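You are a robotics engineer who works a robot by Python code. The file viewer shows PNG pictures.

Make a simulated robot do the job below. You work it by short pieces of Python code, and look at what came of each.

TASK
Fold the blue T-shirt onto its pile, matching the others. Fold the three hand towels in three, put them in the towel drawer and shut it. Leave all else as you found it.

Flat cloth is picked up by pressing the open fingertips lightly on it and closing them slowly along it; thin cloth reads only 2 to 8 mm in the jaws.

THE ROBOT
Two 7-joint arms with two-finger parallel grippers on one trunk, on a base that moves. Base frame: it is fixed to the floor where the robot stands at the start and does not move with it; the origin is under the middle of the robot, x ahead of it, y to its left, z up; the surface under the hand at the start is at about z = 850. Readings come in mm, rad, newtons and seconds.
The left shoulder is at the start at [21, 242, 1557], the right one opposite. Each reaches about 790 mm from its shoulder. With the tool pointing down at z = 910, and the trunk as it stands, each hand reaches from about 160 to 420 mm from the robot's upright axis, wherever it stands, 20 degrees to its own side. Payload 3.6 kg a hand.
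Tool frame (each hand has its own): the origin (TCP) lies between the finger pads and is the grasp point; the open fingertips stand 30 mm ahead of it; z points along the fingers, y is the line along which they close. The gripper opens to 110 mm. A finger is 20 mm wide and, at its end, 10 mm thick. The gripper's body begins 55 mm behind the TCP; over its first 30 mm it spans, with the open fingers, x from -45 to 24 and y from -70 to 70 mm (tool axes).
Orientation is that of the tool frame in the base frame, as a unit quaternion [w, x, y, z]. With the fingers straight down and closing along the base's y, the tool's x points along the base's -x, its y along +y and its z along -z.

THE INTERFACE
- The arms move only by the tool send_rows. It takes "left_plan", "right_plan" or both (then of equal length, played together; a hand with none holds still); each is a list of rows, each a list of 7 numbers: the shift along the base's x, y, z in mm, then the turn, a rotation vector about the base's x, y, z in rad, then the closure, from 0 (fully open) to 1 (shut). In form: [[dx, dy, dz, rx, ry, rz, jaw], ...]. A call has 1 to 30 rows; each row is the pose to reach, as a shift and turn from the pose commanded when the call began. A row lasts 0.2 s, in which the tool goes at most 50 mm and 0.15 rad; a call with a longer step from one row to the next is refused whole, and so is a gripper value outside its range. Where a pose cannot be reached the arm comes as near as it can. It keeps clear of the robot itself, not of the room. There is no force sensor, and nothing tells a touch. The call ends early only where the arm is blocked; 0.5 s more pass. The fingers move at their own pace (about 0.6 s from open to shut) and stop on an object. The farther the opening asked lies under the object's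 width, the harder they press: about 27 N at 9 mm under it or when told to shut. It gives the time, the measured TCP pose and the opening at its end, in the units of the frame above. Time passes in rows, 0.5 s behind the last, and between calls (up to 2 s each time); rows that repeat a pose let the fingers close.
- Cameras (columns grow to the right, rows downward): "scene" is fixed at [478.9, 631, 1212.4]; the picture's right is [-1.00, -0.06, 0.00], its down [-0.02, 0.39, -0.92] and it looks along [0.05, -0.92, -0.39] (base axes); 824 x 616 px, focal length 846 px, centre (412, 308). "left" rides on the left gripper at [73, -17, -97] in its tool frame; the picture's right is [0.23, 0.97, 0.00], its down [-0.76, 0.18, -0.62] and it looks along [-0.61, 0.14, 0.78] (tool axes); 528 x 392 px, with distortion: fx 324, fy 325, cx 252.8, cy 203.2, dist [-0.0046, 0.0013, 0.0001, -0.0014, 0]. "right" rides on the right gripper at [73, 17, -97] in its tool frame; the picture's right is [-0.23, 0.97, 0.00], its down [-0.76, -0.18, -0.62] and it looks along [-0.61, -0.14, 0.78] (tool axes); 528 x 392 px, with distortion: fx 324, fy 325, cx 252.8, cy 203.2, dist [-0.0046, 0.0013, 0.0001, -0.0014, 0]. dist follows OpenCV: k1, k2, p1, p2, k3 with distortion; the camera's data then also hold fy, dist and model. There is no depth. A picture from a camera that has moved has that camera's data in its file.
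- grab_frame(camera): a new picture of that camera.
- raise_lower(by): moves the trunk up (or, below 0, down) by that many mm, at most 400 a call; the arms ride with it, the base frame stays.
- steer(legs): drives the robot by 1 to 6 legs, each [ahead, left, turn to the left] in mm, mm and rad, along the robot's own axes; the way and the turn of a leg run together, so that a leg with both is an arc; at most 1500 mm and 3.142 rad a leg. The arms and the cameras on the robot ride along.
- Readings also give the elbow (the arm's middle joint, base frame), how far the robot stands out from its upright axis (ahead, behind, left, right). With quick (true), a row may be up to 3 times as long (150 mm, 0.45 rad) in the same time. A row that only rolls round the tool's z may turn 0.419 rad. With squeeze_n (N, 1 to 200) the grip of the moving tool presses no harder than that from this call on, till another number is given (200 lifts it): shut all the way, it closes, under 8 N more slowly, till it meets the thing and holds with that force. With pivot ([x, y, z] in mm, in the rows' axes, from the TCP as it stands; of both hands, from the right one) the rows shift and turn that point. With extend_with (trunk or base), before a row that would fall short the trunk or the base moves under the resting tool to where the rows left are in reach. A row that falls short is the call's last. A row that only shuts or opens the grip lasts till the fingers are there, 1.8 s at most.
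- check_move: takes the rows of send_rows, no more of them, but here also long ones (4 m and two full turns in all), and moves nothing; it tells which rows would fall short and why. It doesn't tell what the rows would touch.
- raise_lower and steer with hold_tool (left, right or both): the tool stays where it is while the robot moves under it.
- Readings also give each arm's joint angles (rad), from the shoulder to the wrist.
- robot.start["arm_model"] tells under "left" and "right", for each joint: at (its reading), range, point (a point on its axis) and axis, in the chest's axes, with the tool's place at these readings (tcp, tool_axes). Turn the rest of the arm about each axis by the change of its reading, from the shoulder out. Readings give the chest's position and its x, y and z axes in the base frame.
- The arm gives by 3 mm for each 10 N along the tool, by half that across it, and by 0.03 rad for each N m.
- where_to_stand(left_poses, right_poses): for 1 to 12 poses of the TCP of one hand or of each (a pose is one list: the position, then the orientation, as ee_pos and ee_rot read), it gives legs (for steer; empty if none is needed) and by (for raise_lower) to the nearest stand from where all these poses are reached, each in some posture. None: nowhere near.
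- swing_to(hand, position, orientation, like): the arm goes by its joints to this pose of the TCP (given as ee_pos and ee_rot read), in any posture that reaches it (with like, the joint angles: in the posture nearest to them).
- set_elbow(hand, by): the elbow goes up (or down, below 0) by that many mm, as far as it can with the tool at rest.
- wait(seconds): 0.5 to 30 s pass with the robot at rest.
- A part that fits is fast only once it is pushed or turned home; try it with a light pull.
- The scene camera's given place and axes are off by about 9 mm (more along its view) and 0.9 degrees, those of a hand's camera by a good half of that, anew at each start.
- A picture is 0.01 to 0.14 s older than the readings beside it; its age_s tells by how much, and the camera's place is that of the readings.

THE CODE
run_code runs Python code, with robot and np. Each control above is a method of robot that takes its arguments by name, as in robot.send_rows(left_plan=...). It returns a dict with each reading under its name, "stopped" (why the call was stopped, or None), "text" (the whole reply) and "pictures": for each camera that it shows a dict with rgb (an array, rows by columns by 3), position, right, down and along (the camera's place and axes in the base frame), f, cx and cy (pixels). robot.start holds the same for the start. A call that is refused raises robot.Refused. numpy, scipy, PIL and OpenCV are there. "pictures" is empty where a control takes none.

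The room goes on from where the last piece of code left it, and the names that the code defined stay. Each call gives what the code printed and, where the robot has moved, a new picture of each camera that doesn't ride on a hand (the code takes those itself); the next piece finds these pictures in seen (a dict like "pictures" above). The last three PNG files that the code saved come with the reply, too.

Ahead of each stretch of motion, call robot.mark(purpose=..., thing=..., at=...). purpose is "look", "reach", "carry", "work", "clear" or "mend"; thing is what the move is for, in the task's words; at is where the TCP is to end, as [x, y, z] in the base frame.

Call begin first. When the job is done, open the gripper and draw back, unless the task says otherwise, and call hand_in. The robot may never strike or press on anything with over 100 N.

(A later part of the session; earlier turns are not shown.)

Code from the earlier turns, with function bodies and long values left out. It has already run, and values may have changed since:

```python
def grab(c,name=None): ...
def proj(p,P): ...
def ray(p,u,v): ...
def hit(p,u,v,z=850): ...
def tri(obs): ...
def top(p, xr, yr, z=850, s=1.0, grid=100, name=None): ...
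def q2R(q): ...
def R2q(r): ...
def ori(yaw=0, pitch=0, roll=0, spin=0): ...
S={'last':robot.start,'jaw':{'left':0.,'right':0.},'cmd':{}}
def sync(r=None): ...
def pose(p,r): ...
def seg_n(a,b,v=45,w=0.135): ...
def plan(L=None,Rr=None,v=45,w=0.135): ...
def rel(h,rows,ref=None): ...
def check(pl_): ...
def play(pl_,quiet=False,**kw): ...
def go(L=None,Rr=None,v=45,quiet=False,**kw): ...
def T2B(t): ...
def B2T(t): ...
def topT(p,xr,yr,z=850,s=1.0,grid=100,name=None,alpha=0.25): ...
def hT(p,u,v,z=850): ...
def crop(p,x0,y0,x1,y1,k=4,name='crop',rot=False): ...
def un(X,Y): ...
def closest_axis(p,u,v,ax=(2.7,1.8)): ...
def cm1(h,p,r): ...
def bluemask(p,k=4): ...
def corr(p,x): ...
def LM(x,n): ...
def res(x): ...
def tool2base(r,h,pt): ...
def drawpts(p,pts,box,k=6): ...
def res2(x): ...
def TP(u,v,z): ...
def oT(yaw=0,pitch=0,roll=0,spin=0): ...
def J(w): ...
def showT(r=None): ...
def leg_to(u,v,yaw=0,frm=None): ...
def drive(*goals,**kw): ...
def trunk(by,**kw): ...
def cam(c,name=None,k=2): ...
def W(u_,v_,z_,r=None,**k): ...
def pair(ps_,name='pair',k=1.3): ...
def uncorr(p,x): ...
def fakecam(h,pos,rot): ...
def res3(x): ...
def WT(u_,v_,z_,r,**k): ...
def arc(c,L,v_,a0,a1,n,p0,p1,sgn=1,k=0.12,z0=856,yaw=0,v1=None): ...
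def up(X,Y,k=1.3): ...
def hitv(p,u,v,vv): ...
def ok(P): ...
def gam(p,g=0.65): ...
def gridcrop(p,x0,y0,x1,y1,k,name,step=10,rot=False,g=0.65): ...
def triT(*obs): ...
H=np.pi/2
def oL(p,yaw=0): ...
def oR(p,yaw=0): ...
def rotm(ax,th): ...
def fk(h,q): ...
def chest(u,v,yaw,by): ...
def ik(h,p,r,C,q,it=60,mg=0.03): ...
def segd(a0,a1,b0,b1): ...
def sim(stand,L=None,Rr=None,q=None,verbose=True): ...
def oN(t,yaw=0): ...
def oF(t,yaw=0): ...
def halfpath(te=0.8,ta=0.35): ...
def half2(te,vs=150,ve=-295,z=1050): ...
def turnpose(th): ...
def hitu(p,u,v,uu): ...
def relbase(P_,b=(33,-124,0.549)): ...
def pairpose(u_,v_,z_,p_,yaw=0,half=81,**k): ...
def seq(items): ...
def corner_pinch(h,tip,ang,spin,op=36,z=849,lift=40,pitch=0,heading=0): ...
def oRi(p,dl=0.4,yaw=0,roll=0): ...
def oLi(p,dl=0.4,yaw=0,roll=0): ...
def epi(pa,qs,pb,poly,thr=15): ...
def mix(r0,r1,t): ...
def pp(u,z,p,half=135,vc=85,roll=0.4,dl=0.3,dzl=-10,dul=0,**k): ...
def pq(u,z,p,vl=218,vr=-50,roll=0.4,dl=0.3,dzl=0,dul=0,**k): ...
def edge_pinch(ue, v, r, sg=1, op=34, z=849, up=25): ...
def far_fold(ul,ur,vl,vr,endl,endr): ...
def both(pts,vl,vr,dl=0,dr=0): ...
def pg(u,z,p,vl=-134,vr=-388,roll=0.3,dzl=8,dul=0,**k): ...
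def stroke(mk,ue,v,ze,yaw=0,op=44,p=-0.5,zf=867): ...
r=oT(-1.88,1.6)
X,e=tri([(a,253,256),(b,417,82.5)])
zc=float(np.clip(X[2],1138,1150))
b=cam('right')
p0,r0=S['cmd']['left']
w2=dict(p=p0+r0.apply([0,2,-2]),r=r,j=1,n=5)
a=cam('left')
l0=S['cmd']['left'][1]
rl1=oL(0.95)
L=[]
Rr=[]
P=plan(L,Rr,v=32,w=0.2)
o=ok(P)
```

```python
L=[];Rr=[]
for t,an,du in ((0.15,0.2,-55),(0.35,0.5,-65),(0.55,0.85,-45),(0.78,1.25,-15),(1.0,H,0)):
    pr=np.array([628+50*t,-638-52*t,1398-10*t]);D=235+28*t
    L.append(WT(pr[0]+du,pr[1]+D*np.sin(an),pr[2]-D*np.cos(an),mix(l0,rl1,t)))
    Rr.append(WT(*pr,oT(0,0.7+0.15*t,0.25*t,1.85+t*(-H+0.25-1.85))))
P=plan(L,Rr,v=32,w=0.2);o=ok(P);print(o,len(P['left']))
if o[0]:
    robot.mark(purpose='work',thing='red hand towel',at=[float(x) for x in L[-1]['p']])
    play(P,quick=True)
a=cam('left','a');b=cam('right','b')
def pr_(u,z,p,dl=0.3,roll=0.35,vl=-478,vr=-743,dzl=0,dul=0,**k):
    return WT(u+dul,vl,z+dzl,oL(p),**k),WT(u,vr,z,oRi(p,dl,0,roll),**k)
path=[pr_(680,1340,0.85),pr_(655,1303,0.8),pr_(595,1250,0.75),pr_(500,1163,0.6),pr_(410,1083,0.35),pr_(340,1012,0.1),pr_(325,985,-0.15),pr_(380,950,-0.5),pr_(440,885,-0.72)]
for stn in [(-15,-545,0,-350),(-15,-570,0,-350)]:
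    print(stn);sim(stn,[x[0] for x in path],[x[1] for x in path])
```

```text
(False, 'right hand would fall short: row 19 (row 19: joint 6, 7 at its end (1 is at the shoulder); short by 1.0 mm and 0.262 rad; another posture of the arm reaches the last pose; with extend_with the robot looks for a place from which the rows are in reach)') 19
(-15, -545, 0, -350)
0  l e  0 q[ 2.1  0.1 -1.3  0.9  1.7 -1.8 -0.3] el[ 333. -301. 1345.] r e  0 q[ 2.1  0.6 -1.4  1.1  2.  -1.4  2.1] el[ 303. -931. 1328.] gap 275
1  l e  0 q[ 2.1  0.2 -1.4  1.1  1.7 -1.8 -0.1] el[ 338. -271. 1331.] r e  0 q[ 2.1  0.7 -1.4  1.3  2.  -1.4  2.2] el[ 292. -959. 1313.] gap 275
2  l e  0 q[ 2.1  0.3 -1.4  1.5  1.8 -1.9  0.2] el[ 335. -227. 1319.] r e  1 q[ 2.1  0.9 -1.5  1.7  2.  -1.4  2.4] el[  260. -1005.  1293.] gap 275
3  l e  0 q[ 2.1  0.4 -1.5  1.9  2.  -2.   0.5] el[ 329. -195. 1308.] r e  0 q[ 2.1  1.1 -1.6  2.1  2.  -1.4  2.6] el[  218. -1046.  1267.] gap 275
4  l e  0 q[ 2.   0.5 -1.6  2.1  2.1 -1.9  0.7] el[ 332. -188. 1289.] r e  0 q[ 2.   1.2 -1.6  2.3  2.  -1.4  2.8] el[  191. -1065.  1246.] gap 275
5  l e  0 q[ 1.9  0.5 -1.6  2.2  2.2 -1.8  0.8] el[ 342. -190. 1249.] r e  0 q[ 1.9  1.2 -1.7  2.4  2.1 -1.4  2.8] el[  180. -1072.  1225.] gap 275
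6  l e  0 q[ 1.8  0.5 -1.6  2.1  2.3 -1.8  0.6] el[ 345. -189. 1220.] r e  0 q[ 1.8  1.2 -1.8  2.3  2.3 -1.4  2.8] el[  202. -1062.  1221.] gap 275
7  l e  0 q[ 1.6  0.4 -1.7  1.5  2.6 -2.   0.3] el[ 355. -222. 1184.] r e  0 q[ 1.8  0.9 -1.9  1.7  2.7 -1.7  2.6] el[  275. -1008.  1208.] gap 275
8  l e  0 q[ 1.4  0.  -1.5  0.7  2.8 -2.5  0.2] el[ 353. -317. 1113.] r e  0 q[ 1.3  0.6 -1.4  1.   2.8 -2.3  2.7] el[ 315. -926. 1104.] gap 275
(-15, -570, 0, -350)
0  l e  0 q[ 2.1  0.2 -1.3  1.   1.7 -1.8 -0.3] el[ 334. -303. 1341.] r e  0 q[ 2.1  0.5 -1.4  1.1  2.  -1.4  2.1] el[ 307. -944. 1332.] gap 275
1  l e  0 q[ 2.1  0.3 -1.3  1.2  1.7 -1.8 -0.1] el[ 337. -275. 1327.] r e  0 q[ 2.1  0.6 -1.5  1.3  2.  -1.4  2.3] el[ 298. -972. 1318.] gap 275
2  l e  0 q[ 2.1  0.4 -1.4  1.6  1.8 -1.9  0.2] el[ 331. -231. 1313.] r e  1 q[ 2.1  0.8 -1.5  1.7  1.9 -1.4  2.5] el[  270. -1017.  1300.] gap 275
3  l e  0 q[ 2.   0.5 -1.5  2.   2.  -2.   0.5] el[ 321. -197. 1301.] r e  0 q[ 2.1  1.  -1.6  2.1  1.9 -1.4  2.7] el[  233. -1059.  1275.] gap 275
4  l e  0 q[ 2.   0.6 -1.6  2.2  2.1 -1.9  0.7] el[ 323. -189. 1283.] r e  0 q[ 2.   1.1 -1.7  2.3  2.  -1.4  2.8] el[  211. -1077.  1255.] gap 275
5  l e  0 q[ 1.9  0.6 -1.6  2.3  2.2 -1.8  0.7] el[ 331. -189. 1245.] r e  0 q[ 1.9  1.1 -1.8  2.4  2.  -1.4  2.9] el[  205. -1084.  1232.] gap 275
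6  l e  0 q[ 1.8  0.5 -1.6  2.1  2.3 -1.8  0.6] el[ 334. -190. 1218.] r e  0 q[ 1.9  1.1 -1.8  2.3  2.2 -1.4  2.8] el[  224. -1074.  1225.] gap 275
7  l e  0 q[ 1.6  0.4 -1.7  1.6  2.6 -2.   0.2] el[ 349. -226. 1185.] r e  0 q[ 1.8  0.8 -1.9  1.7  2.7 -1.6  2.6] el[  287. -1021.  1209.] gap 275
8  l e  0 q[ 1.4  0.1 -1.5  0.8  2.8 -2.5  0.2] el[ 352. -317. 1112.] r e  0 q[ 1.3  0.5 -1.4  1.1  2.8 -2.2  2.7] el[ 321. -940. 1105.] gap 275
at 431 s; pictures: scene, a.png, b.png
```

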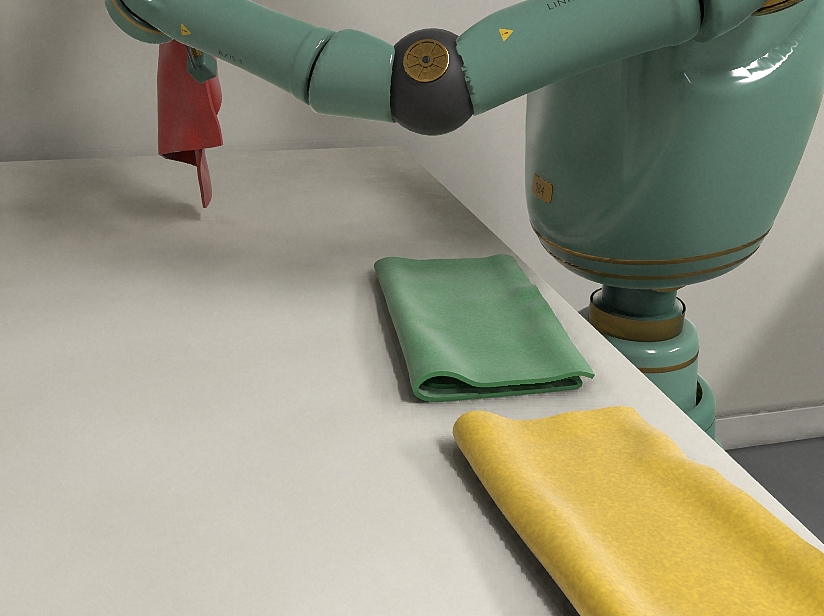

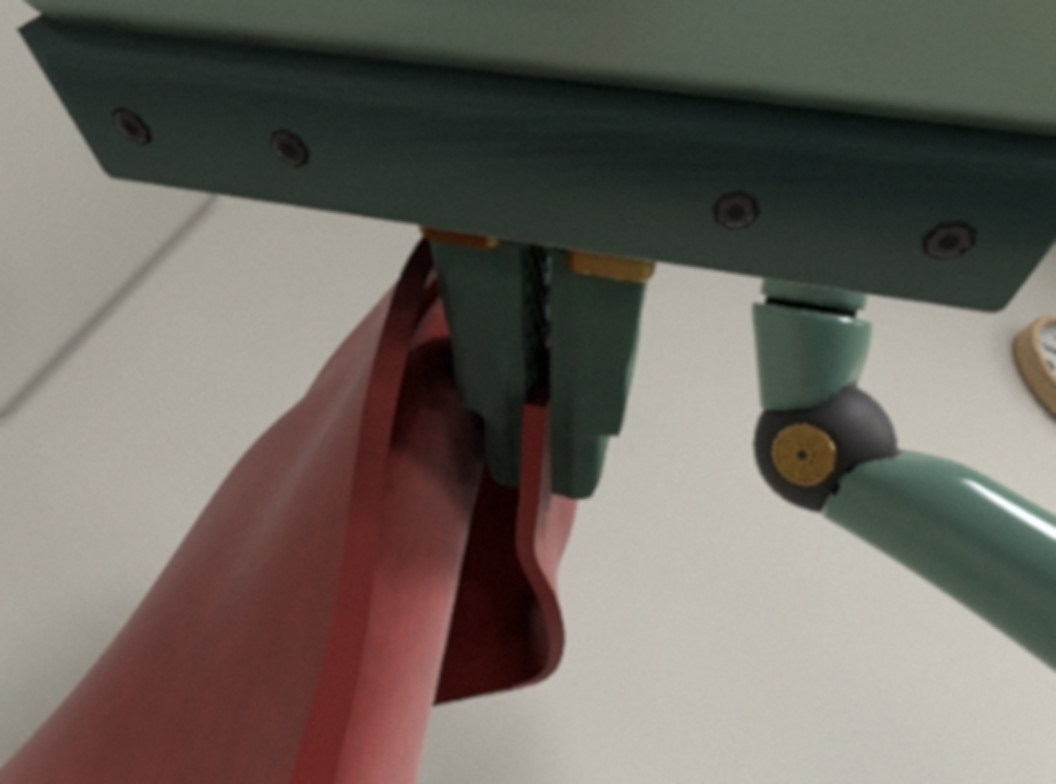

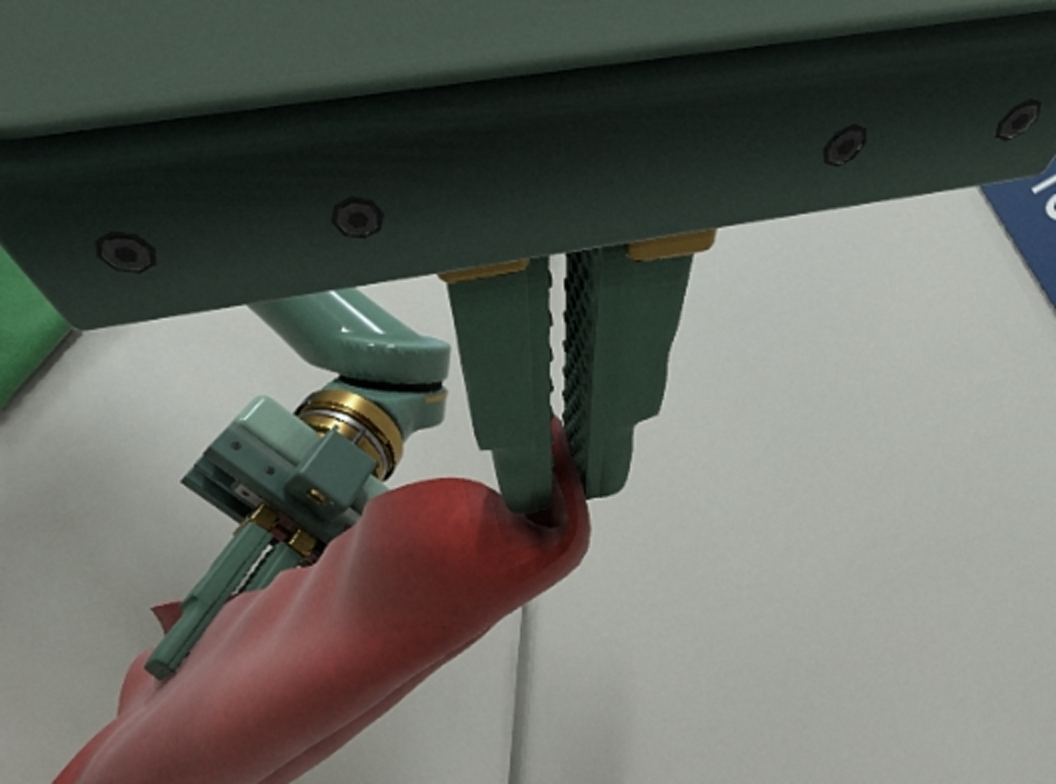

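```python
def spread(dl,roll,uf,vf,pf=0.85):
    L=[];Rr=[]
    for t,an,du in ((0.15,0.2,-55),(0.35,0.5,-65),(0.55,0.85,-45),(0.78,1.25,-15),(1.0,H,0)):
        pr=np.array([628+(uf-628)*t,-638+(vf+638)*t,1398-14*t]);D=235+28*t
        L.append(WT(pr[0]+du,pr[1]+D*np.sin(an),pr[2]-D*np.cos(an),mix(l0,rl1,t)))
        Rr.append(WT(*pr,oT(0,0.7+(pf-0.7)*t,roll*t,1.85+t*(-H+dl-1.85))))
    return L,Rr
for args in [(0.25,0.25,668,-738),(0.2,0.15,668,-738),(0.35,0.3,660,-738),(0.3,0.2,650,-738)]:
    L,Rr=spread(*args);print(args,ok(plan(L,Rr,v=32,w=0.2)))
L,Rr=spread(0.25,0.25,668,-738);q,_=sim((84,-488,0,-350),L,Rr)
path=[pr_(675,1340,0.85,vl=-473,vr=-738),pr_(655,1303,0.8,vl=-473,vr=-738),pr_(595,1250,0.75,vl=-473,vr=-738),pr_(500,1163,0.6,vl=-473,vr=-738),pr_(410,1083,0.35,vl=-473,vr=-738),pr_(345,1012,0.1,vl=-473,vr=-738),pr_(330,985,-0.15,vl=-473,vr=-738),pr_(380,950,-0.5,vl=-473,vr=-738),pr_(440,885,-0.72,vl=-473,vr=-738)]
for stn in [(5,-495,0,-350)]:
    print(stn);sim(stn,[x[0] for x in path],[x[1] for x in path],q=q)
sc=cam('scene');print('wall/table junction',hT(sc,100,157,850),hT(sc,300,149,850),hT(sc,402,146,850),hT(b,*un(510,780),850))
```

```text
(0.25, 0.25, 668, -738) (False, 'right hand would fall short: row 19 (row 19: joint 6, 7 at its end (1 is at the shoulder); short by 1.0 mm and 0.279 rad; another posture of the arm reaches the last pose; with extend_with the robot looks for a place from which the rows are in reach)')
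(0.2, 0.15, 668, -738) (False, 'right hand would fall short: row 19 (row 19: joint 6, 7 at its end (1 is at the shoulder); short by 2.0 mm and 0.157 rad; another posture of the arm reaches the last pose; with extend_with the robot looks for a place from which the rows are in reach)')
(0.35, 0.3, 660, -738) (True, 'every row is in reach')
(0.3, 0.2, 650, -738) (True, 'every row is in reach')
0  l e  0 q[ 1.2  0.2 -0.8  1.5  2.2 -1.2 -0.6] el[ 436. -201. 1078.] r e  0 q[ 2.3  0.5 -1.2  1.4  2.3 -2.3  0.3] el[ 388. -854. 1370.] gap 264
1  l e  0 q[ 1.4  0.4 -0.9  1.8  2.  -1.2 -0.2] el[ 439. -137. 1139.] r e  0 q[ 2.3  0.6 -1.2  1.4  2.2 -2.1  0.8] el[ 375. -880. 1366.] gap 271
2  l e  0 q[ 1.7  0.5 -1.1  1.8  1.9 -1.4  0. ] el[ 438. -118. 1223.] r e  0 q[ 2.3  0.7 -1.3  1.5  2.2 -2.   1.3] el[ 362. -902. 1361.] gap 273
3  l e  0 q[ 2.1  0.4 -1.2  1.6  1.9 -1.8  0.2] el[ 428. -152. 1319.] r e  0 q[ 2.3  0.8 -1.4  1.5  2.1 -1.8  1.9] el[ 348. -924. 1354.] gap 273
4  l e  0 q[ 2.3  0.2 -1.4  1.3  1.9 -2.   0.2] el[ 407. -227. 1386.] r e  0 q[ 2.3  0.8 -1.4  1.5  2.1 -1.7  2.4] el[ 334. -941. 1347.] gap 270
(5, -495, 0, -350)
0  l e  0 q[ 2.2  0.  -1.3  0.9  1.7 -1.8 -0.1] el[ 351. -273. 1348.] r e  0 q[ 2.1  0.7 -1.4  1.2  2.1 -1.5  2.1] el[ 302. -919. 1318.] gap 275
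1  l e  0 q[ 2.1  0.1 -1.3  1.1  1.7 -1.9  0. ] el[ 359. -250. 1334.] r e  0 q[ 2.1  0.8 -1.4  1.4  2.1 -1.5  2.2] el[ 290. -940. 1303.] gap 275
2  l e  0 q[ 2.1  0.2 -1.4  1.5  1.9 -2.   0.3] el[ 360. -210. 1324.] r e  0 q[ 2.1  1.  -1.4  1.7  2.  -1.4  2.3] el[ 253. -982. 1279.] gap 275
3  l e  0 q[ 2.1  0.3 -1.5  1.9  2.  -2.   0.7] el[ 359. -186. 1315.] r e  0 q[ 2.   1.2 -1.5  2.1  2.  -1.4  2.5] el[  199. -1020.  1250.] gap 275
4  l e  1 q[ 2.   0.3 -1.6  2.1  2.2 -1.9  0.8] el[ 366. -185. 1295.] r e  0 q[ 2.   1.4 -1.6  2.4  2.1 -1.5  2.6] el[  161. -1036.  1229.] gap 275
5  l e  0 q[ 1.8  0.3 -1.6  2.2  2.2 -1.9  0.9] el[ 377. -189. 1248.] r e  0 q[ 1.9  1.4 -1.7  2.4  2.2 -1.5  2.7] el[  146. -1041.  1213.] gap 275
6  l e  0 q[ 1.7  0.3 -1.6  2.   2.3 -1.8  0.7] el[ 379. -184. 1212.] r e  0 q[ 1.8  1.3 -1.8  2.3  2.3 -1.5  2.7] el[  174. -1033.  1211.] gap 275
7  l e  0 q[ 1.6  0.2 -1.6  1.5  2.6 -2.   0.4] el[ 381. -204. 1172.] r e  0 q[ 1.7  1.  -1.8  1.8  2.7 -1.7  2.6] el[ 260. -988. 1203.] gap 275
8  l e  0 q[ 1.5 -0.  -1.7  0.8  2.8 -2.3  0.1] el[ 374. -289. 1125.] r e  1 q[ 1.3  0.7 -1.3  1.2  2.8 -2.4  2.8] el[ 310. -912. 1099.] gap 275
wall/table junction [  811.3 -1087.7   850. ] [  464.  -1070.8   850. ] [  277.2 -1053.1   850. ] [1027.7 -620.9  850. ]
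at 431 s; pictures: scene
```

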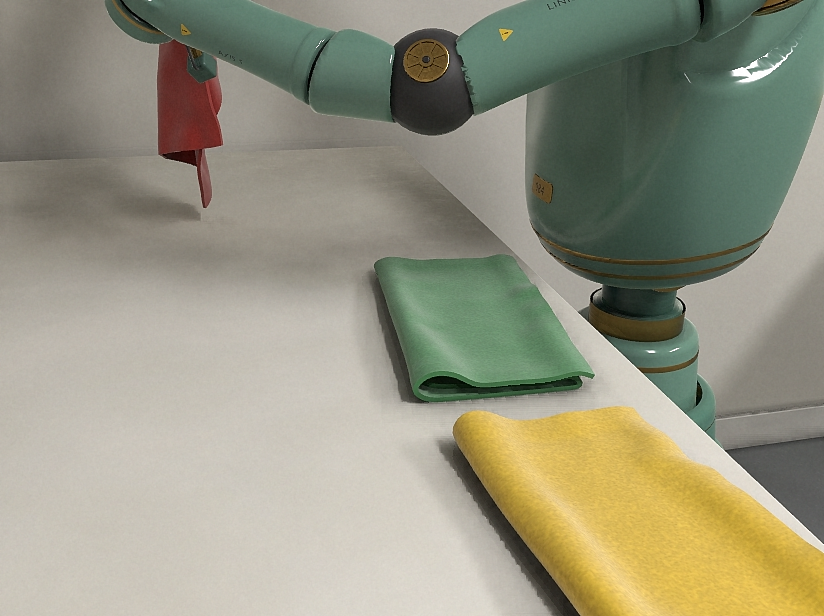

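```python
gridcrop(sc,700,390,824,470,7,'gs',10,g=0.8)
print(hT(sc,730,450,0),hT(sc,820,438,0))
```

```text
[ -608.8 -1126.7     0. ] [ -873.1 -1121.1     0. ]
at 431 s; pictures: gs.png
```

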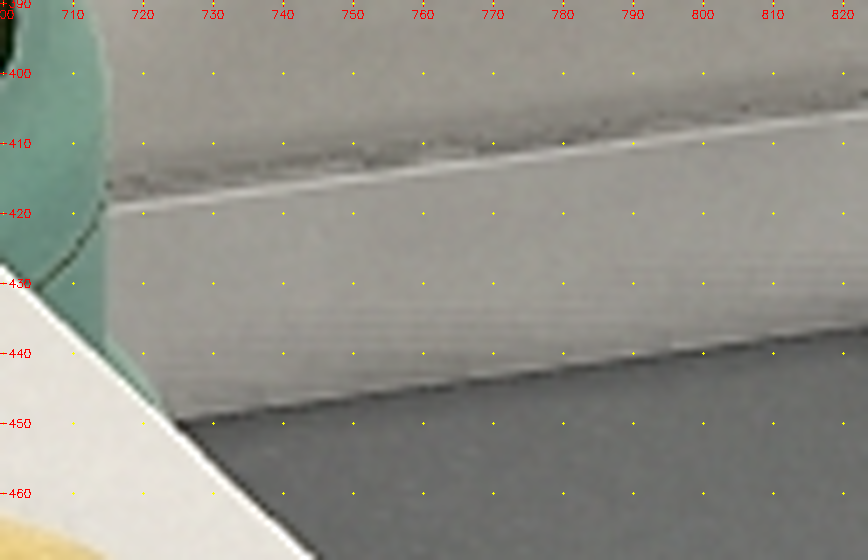

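```python
L,Rr=spread(0.35,0.3,660,-738)
P=plan(L,Rr,v=32,w=0.2);o=ok(P);print(o,len(P['left']))
if o[0]:
    robot.mark(purpose='work',thing='red hand towel',at=[float(x) for x in L[-1]['p']])
    play(P,quick=True)
a=cam('left','a');b=cam('right','b')
```

```text
(True, 'every row is in reach') 19
t 435.5 stopped None | baseT [  84. -488.] 0.004 chestT [ 131. -488. 1209.] bow 0.129
   left [ 635.8 -476.2 1400.9] w 3.2 elbow [ 407. -225. 1384.] [ 2.28  0.15 -1.32  1.35  1.85 -2.04  0.24]
   right [ 638.1 -748.  1402.1] w 4.1 elbow [ 332. -948. 1339.] [ 2.31  0.87 -1.38  1.5   2.16 -1.67  2.32]
at 436 s; pictures: scene, a.png, b.png
```

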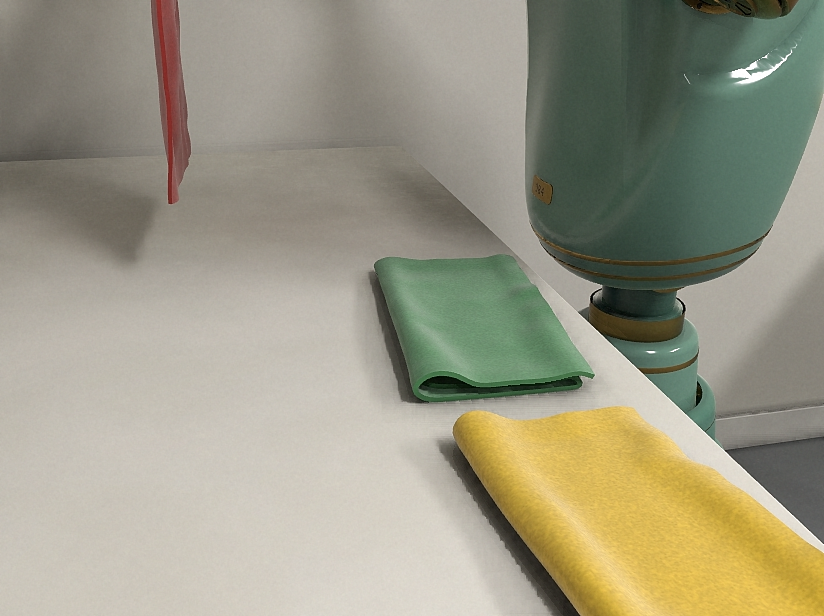

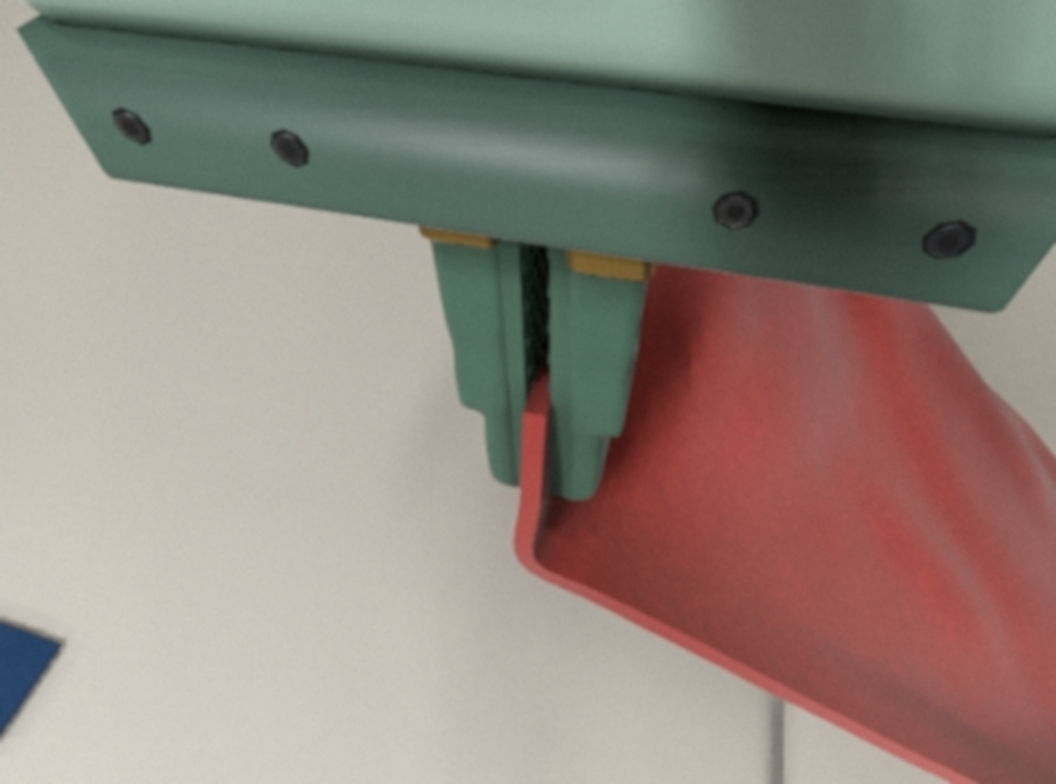

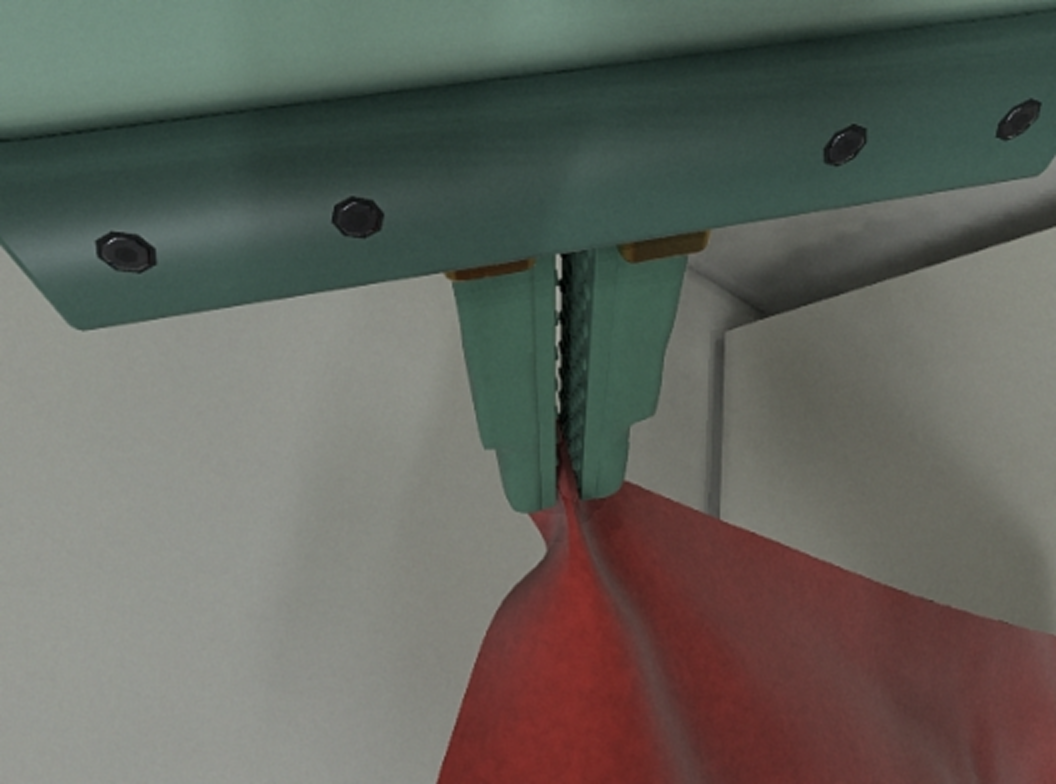

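```python
sc=cam('scene');print(hitv(sc,171,203,-460),hitv(sc,188,165,-752))
robot.mark(purpose='work',thing='red hand towel',at=[float(x) for x in TP(345,-478,1040)])
drive((8,-490,0),hold_tool='both')
kw=dict(vl=-477,vr=-734,dzl=-4)
for dl in (0.35,0.45,0.55):
    path=[pr_(680,1340,0.85,dl=dl,v=18,**kw),pr_(660,1300,0.8,dl=dl,v=18,**kw),pr_(605,1245,0.72,dl=dl,v=28,**kw),pr_(510,1158,0.55,dl=dl,v=35,**kw),pr_(425,1078,0.3,dl=dl,v=35,**kw),pr_(358,1008,0.08,dl=dl,v=30,**kw)]
    P=plan([x[0] for x in path],[x[1] for x in path]);o=ok(P);print(dl,o,len(P['left']))
    if o[0]: break
if o[0]: play(P)
a=cam('left','a'); b=cam('right','b')
```

```text
[ 676. -460.  942.] [ 659. -752.  911.]
t 440.1 stopped None | baseT [   5. -484.] -0.005 chestT [  56. -489. 1209.] bow 0.13
   left [ 637.4 -476.  1400.2] w 3.2 elbow [ 345. -266. 1364.] [ 2.2   0.03 -1.29  0.99  1.64 -1.86 -0.08]
   right [ 638.8 -748.8 1401.1] w 4.1 elbow [ 297. -903. 1343.] [ 2.22  0.67 -1.35  1.14  2.09 -1.61  2.11]
0.35 (True, 'every row is in reach') 21
t 445.5 stopped None | baseT [   5. -484.] -0.005 chestT [  55. -489. 1209.] bow 0.129
   left [ 354.3 -476.9 1034.4] w 3.2 elbow [ 380. -192. 1248.] [ 1.84  0.28 -1.64  2.1   2.16 -1.81  0.82]
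   right [ 355.9 -743.6 1036.3] w 4.1 elbow [  159. -1033.  1210.] [ 1.75  1.39 -1.59  2.38  2.16 -1.49  2.61]
at 446 s; pictures: scene, a.png, b.png
```

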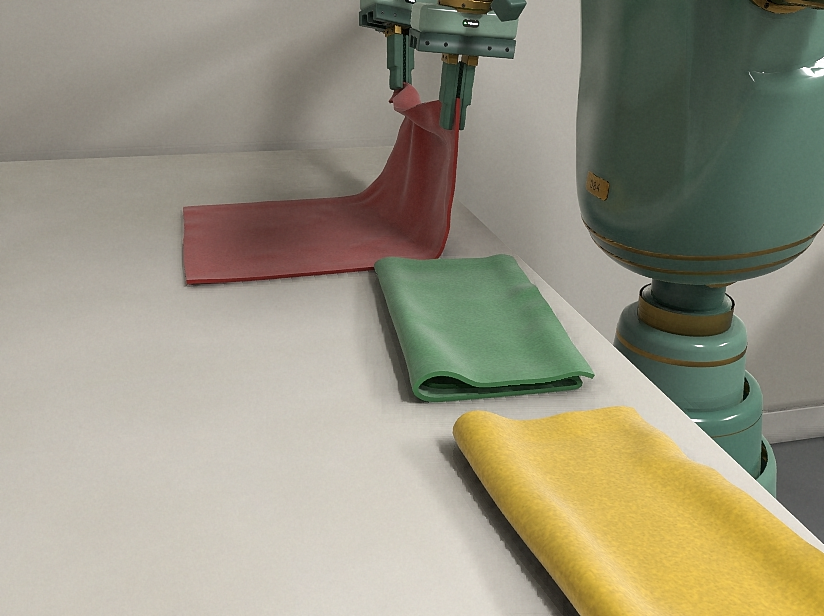

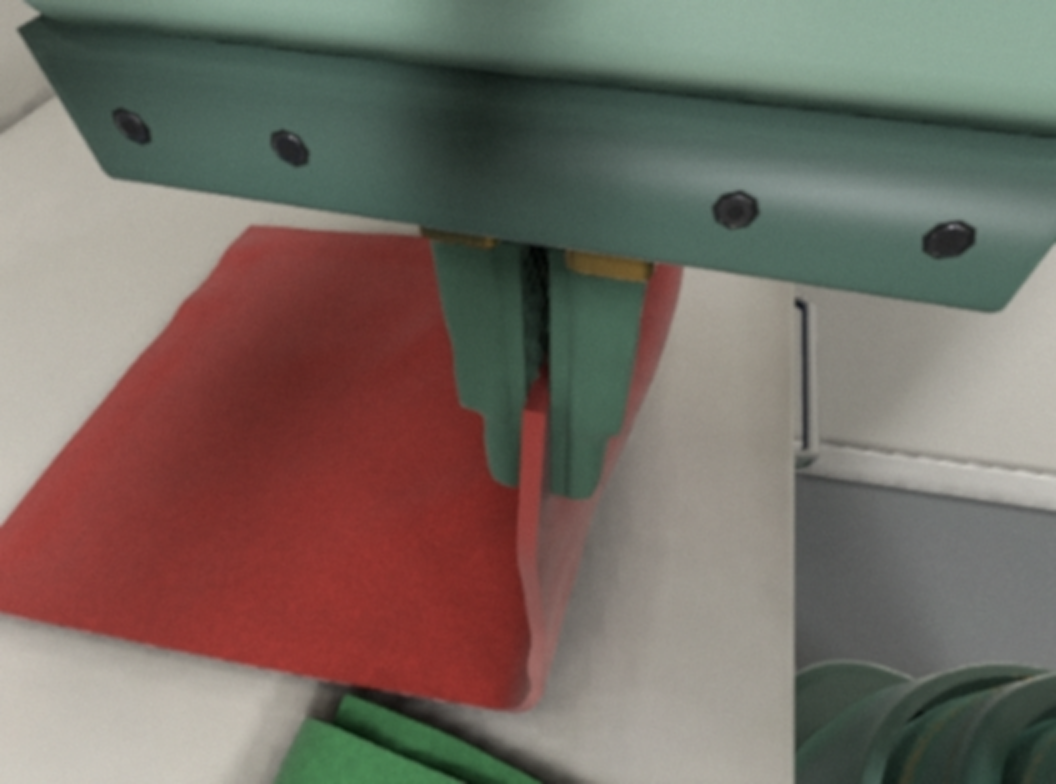

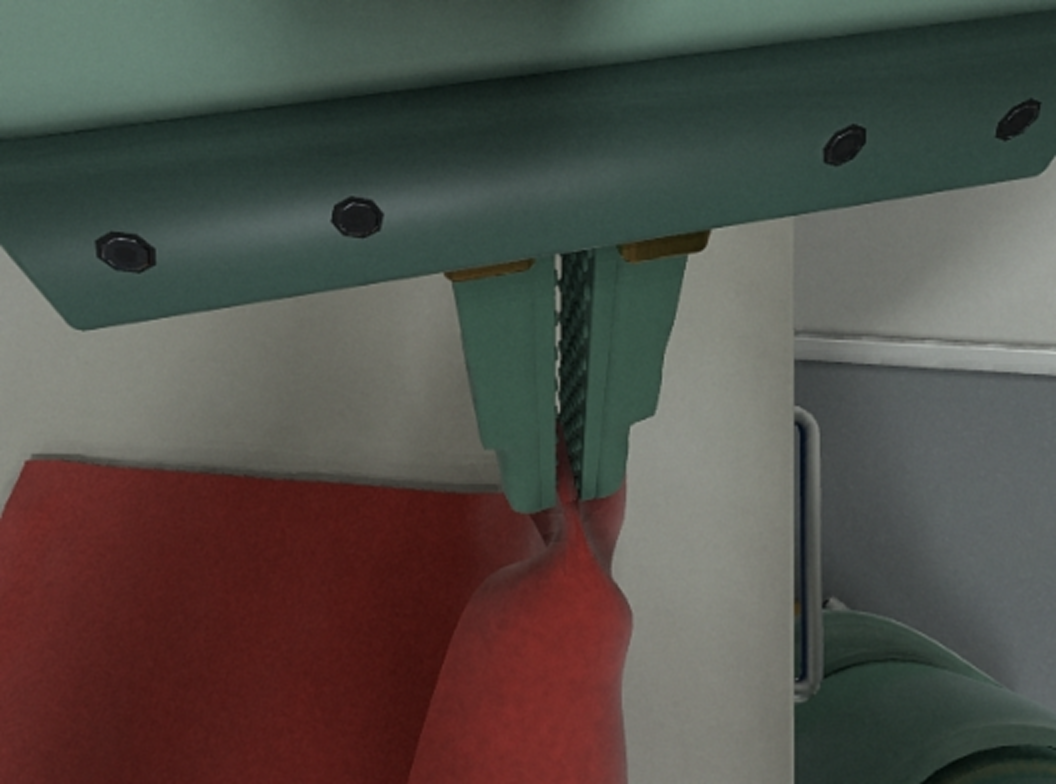

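```python
sc=cam('scene')
print('far left',hT(sc,186,282,854),'far right',hT(a,*un(250,227),854),hT(b,*un(27,460),854),hT(sc,184,207,854))
print('left edge',hT(a,*un(10,612),854),hT(a,*un(300,672),854),hT(a,*un(490,709),856),'right edge',hT(b,*un(250,476),854),hT(b,*un(490,493),854))
print('left edge up',[hitv(sc,*q,-461).tolist() for q in [(370,268),(435,258),(445,245),(452,200),(458,130),(459,100)]])
print('right edge up',[hitv(sc,*q,-755).tolist() for q in [(330,198),(360,194),(380,176),(395,145),(404,115),(400,90)]])
print('handle',triT((a,*un(815,455)),(b,*un(817,688))),triT((a,*un(812,303)),(b,*un(814,415))))
gridcrop(sc,350,60,480,200,7,'gs',20,g=0.55);gridcrop(b,100,20,170,210,5,'gb',10,True,0.6);
```

```text
far left [ 669.4 -448.7  854. ] far right [ 650.7 -720.9  854. ] [ 671.9 -742.6  854. ] [ 670.2 -738.6  854. ]
left edge [ 615.7 -439.   854. ] [ 466.6 -444.7  854. ] [ 382.7 -448.1  856. ] right edge [ 538.9 -745.9  854. ] [ 412.1 -749.1  854. ]
left edge up [[458.0, -461.0, 847.0], [378.0, -461.0, 853.0], [366.0, -461.0, 869.0], [359.0, -461.0, 924.0], [354.0, -461.0, 1006.0], [354.0, -461.0, 1040.0]]
right edge up [[459.0, -755.0, 848.0], [414.0, -755.0, 852.0], [383.0, -755.0, 877.0], [359.0, -755.0, 923.0], [346.0, -755.0, 967.0], [352.0, -755.0, 1003.0]]
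handle (array([ 231., -672.,  740.]), [[1.9, 0.0], [-2.3, -0.3]]) (array([ 228., -838.,  727.]), [[1.4, -0.1], [-1.8, 0.0]])
at 446 s; pictures: gs.png, gb.png
```

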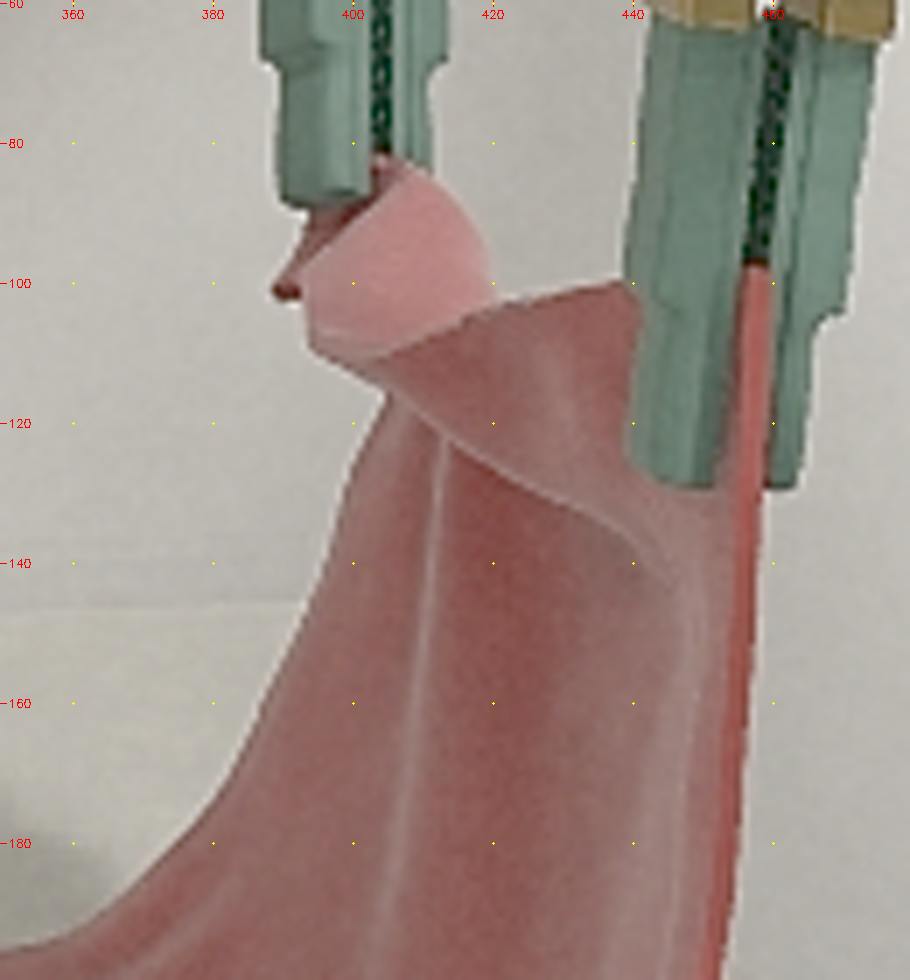

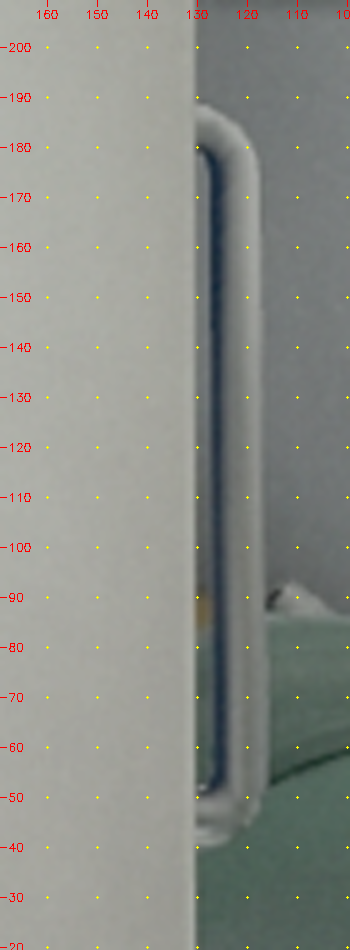

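```python
Lw=[(352,-470,986,-0.1),(358,-465,972,-0.25),(400,-463,962,-0.45),(436,-462,925,-0.62),(458,-462,876,-0.72)]
Rw=[(350,-728,976,-0.1),(355,-724,957,-0.25),(392,-722,948,-0.45),(427,-721,923,-0.6),(456,-721,895,-0.7)]
for dl in (0.35,0.45,0.55):
    L=[WT(u_,v_,z_,oL(p_),v=24) for u_,v_,z_,p_ in Lw];Rr=[WT(u_,v_,z_,oRi(p_,dl,0,0.3),v=24) for u_,v_,z_,p_ in Rw]
    P=plan(L,Rr);o=ok(P);print(dl,o,len(P['left']))
    if o[0]: break
if o[0]:
    robot.mark(purpose='work',thing='red hand towel',at=[float(x) for x in L[-1]['p']])
    play(P)
a=cam('left','a'); b=cam('right','b')
```

```text
0.35 (True, 'every row is in reach') 13
t 449.0 stopped None | baseT [   5. -484.] -0.005 chestT [  55. -489. 1209.] bow 0.129
   left [ 476.6 -461.6  898.5] w 3.2 elbow [ 370. -305. 1118.] [ 1.41 -0.09 -1.63  0.58  2.8  -2.39  0.04]
   right [ 474.1 -728.9  917.8] w 4.1 elbow [ 335. -892. 1144.] [ 1.48  0.63 -1.68  1.12  2.85 -2.15  2.54]
at 449 s; pictures: scene, a.png, b.png
```

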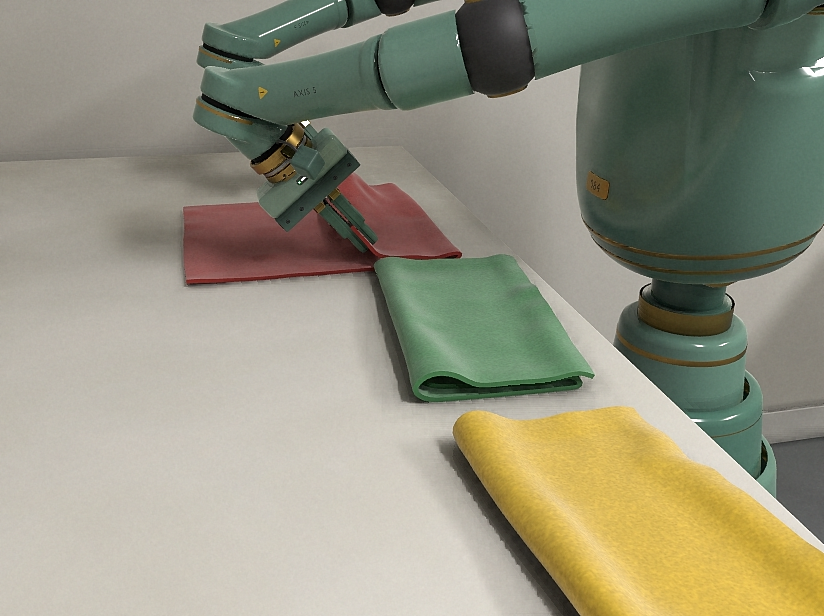

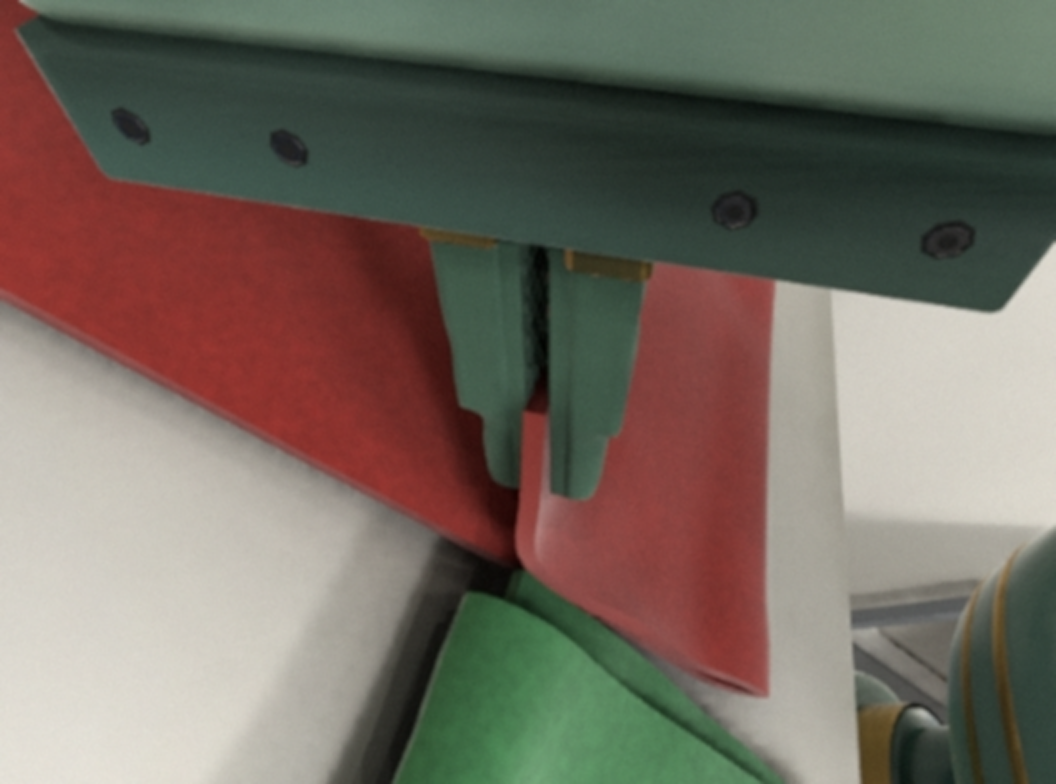

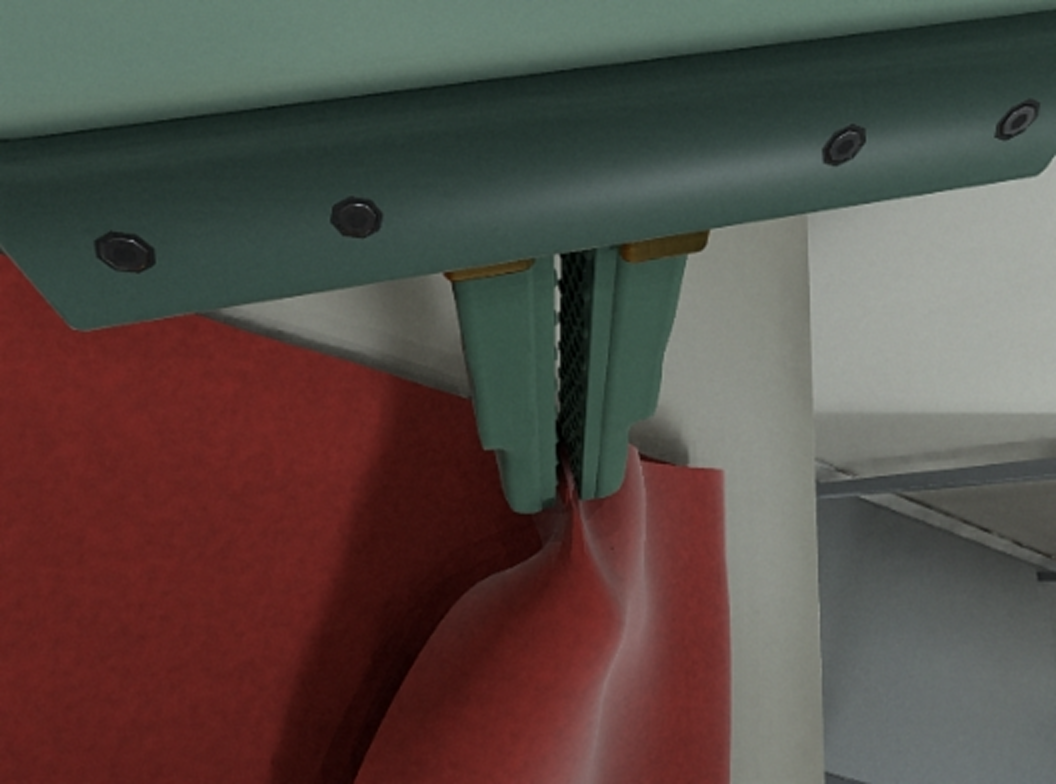

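```python
sc=cam('scene')
print('left: fold',hT(a,*un(768,692),860),hT(a,*un(775,300),860),'table edge',hT(a,*un(856,692),850),hT(sc,461,254,860))
print('right: fold',hT(b,*un(724,470),860),hT(b,*un(730,760),860),'table edge',hT(b,*un(815,470),850))
L=[WT(460,-462,879,oL(-0.71),j=J(18),n=3),WT(490,-463,912,oL(-0.55),j=J(26),v=20),WT(560,-468,970,oL(-0.1),j=J(34))]
Rr=[WT(462,-721,898,oRi(-0.68,dl,0,0.3),j=J(24),n=3),WT(492,-722,928,oRi(-0.5,dl+0.1,0,0.25),j=J(30),v=20),WT(565,-722,970,oRi(-0.1,dl+0.6,0,0.05),j=J(34))]
P=plan(L,Rr);o=ok(P);print(o)
if o[0]:
    robot.mark(purpose='clear',thing='red hand towel',at=[float(x) for x in Rr[-1]['p']])
    play(P)
a=cam('left','a'); b=cam('right','b')
```

```text
left: fold [ 337.3 -448.2  860. ] [ 337.7 -630.1  860. ] table edge [ 262.7 -472.6  850. ] [ 349.5 -449.3  860. ]
right: fold [ 352.1 -750.4  860. ] [ 346.6 -652.3  860. ] table edge [ 273.5 -769.6  850. ]
(True, 'every row is in reach')
t 452.2 stopped None | baseT [   5. -484.] -0.005 chestT [  55. -490. 1208.] bow 0.129
   left [ 562.5 -467.8 1000.7] w 34.4 elbow [ 388. -251. 1186.] [ 1.63  0.09 -1.49  1.03  2.23 -2.03  0.06]
   right [ 568.  -722.5 1000.2] w 34.4 elbow [ 344. -888. 1180.] [ 1.59  0.61 -1.43  1.3   2.25 -2.05  1.99]
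at 452 s; pictures: scene, a.png, b.png
```

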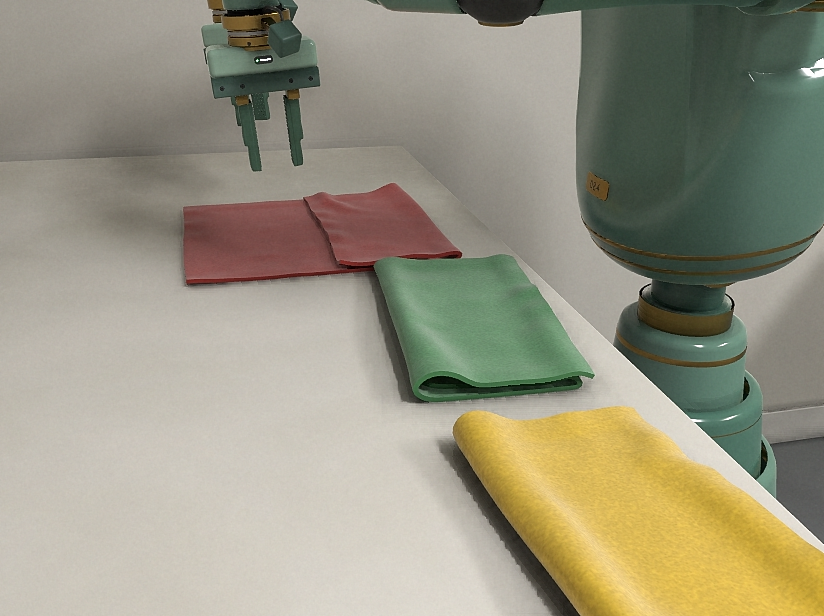

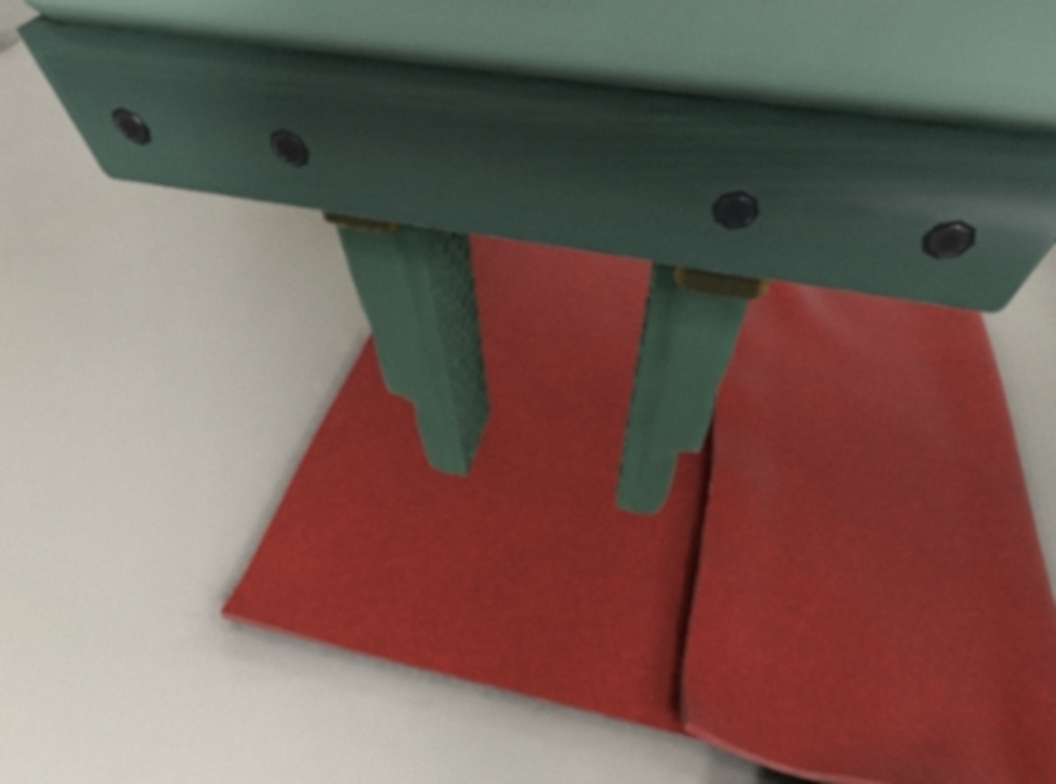

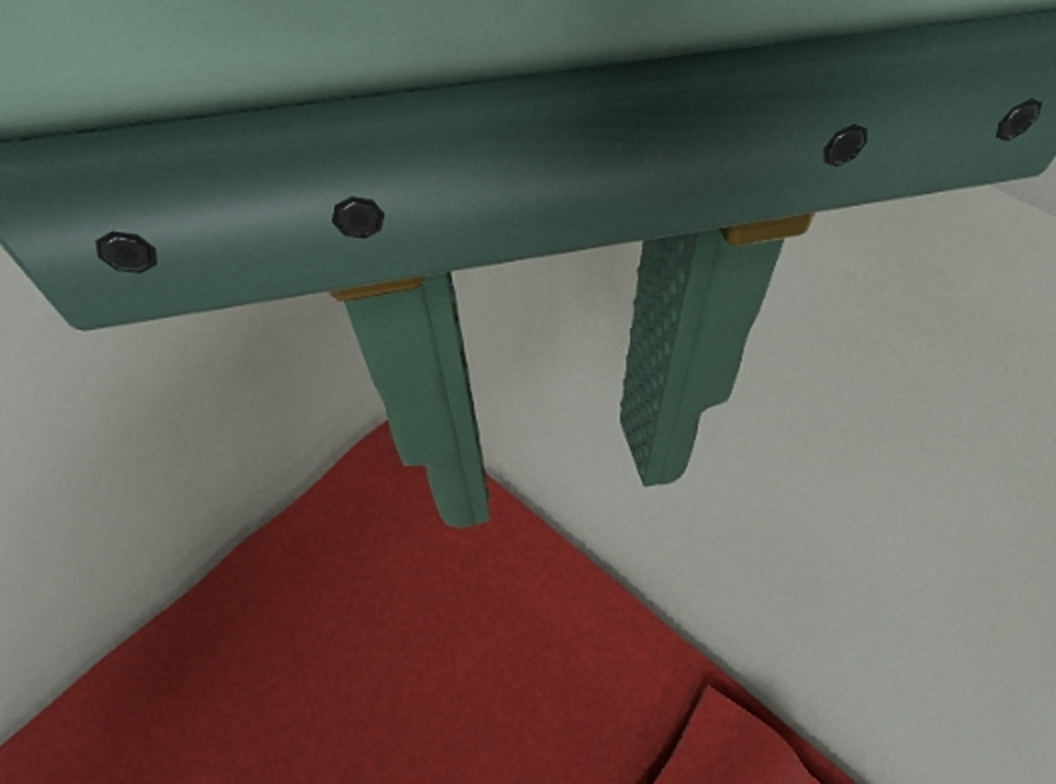

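```python
import inspect
a=cam('left','a');b=cam('right','b');s=cam('scene')
topT(s,(250,800),(-850,300),z=855,s=1.0,grid=50,name='t')
print(hT(a,*un(222,611),853),hT(a,*un(686,728),860),hT(b,*un(710,685),860),hT(b,*un(300,492),853),hT(b,*un(600,567),853))
```

```text
[ 662.1 -440.6  853. ] [ 489.6 -443.6  860. ] [ 501.4 -736.7  860. ] [ 673.7 -683.7  853. ] [ 558.7 -745.1  853. ]
at 452 s; pictures: a.png, b.png, t.png
```

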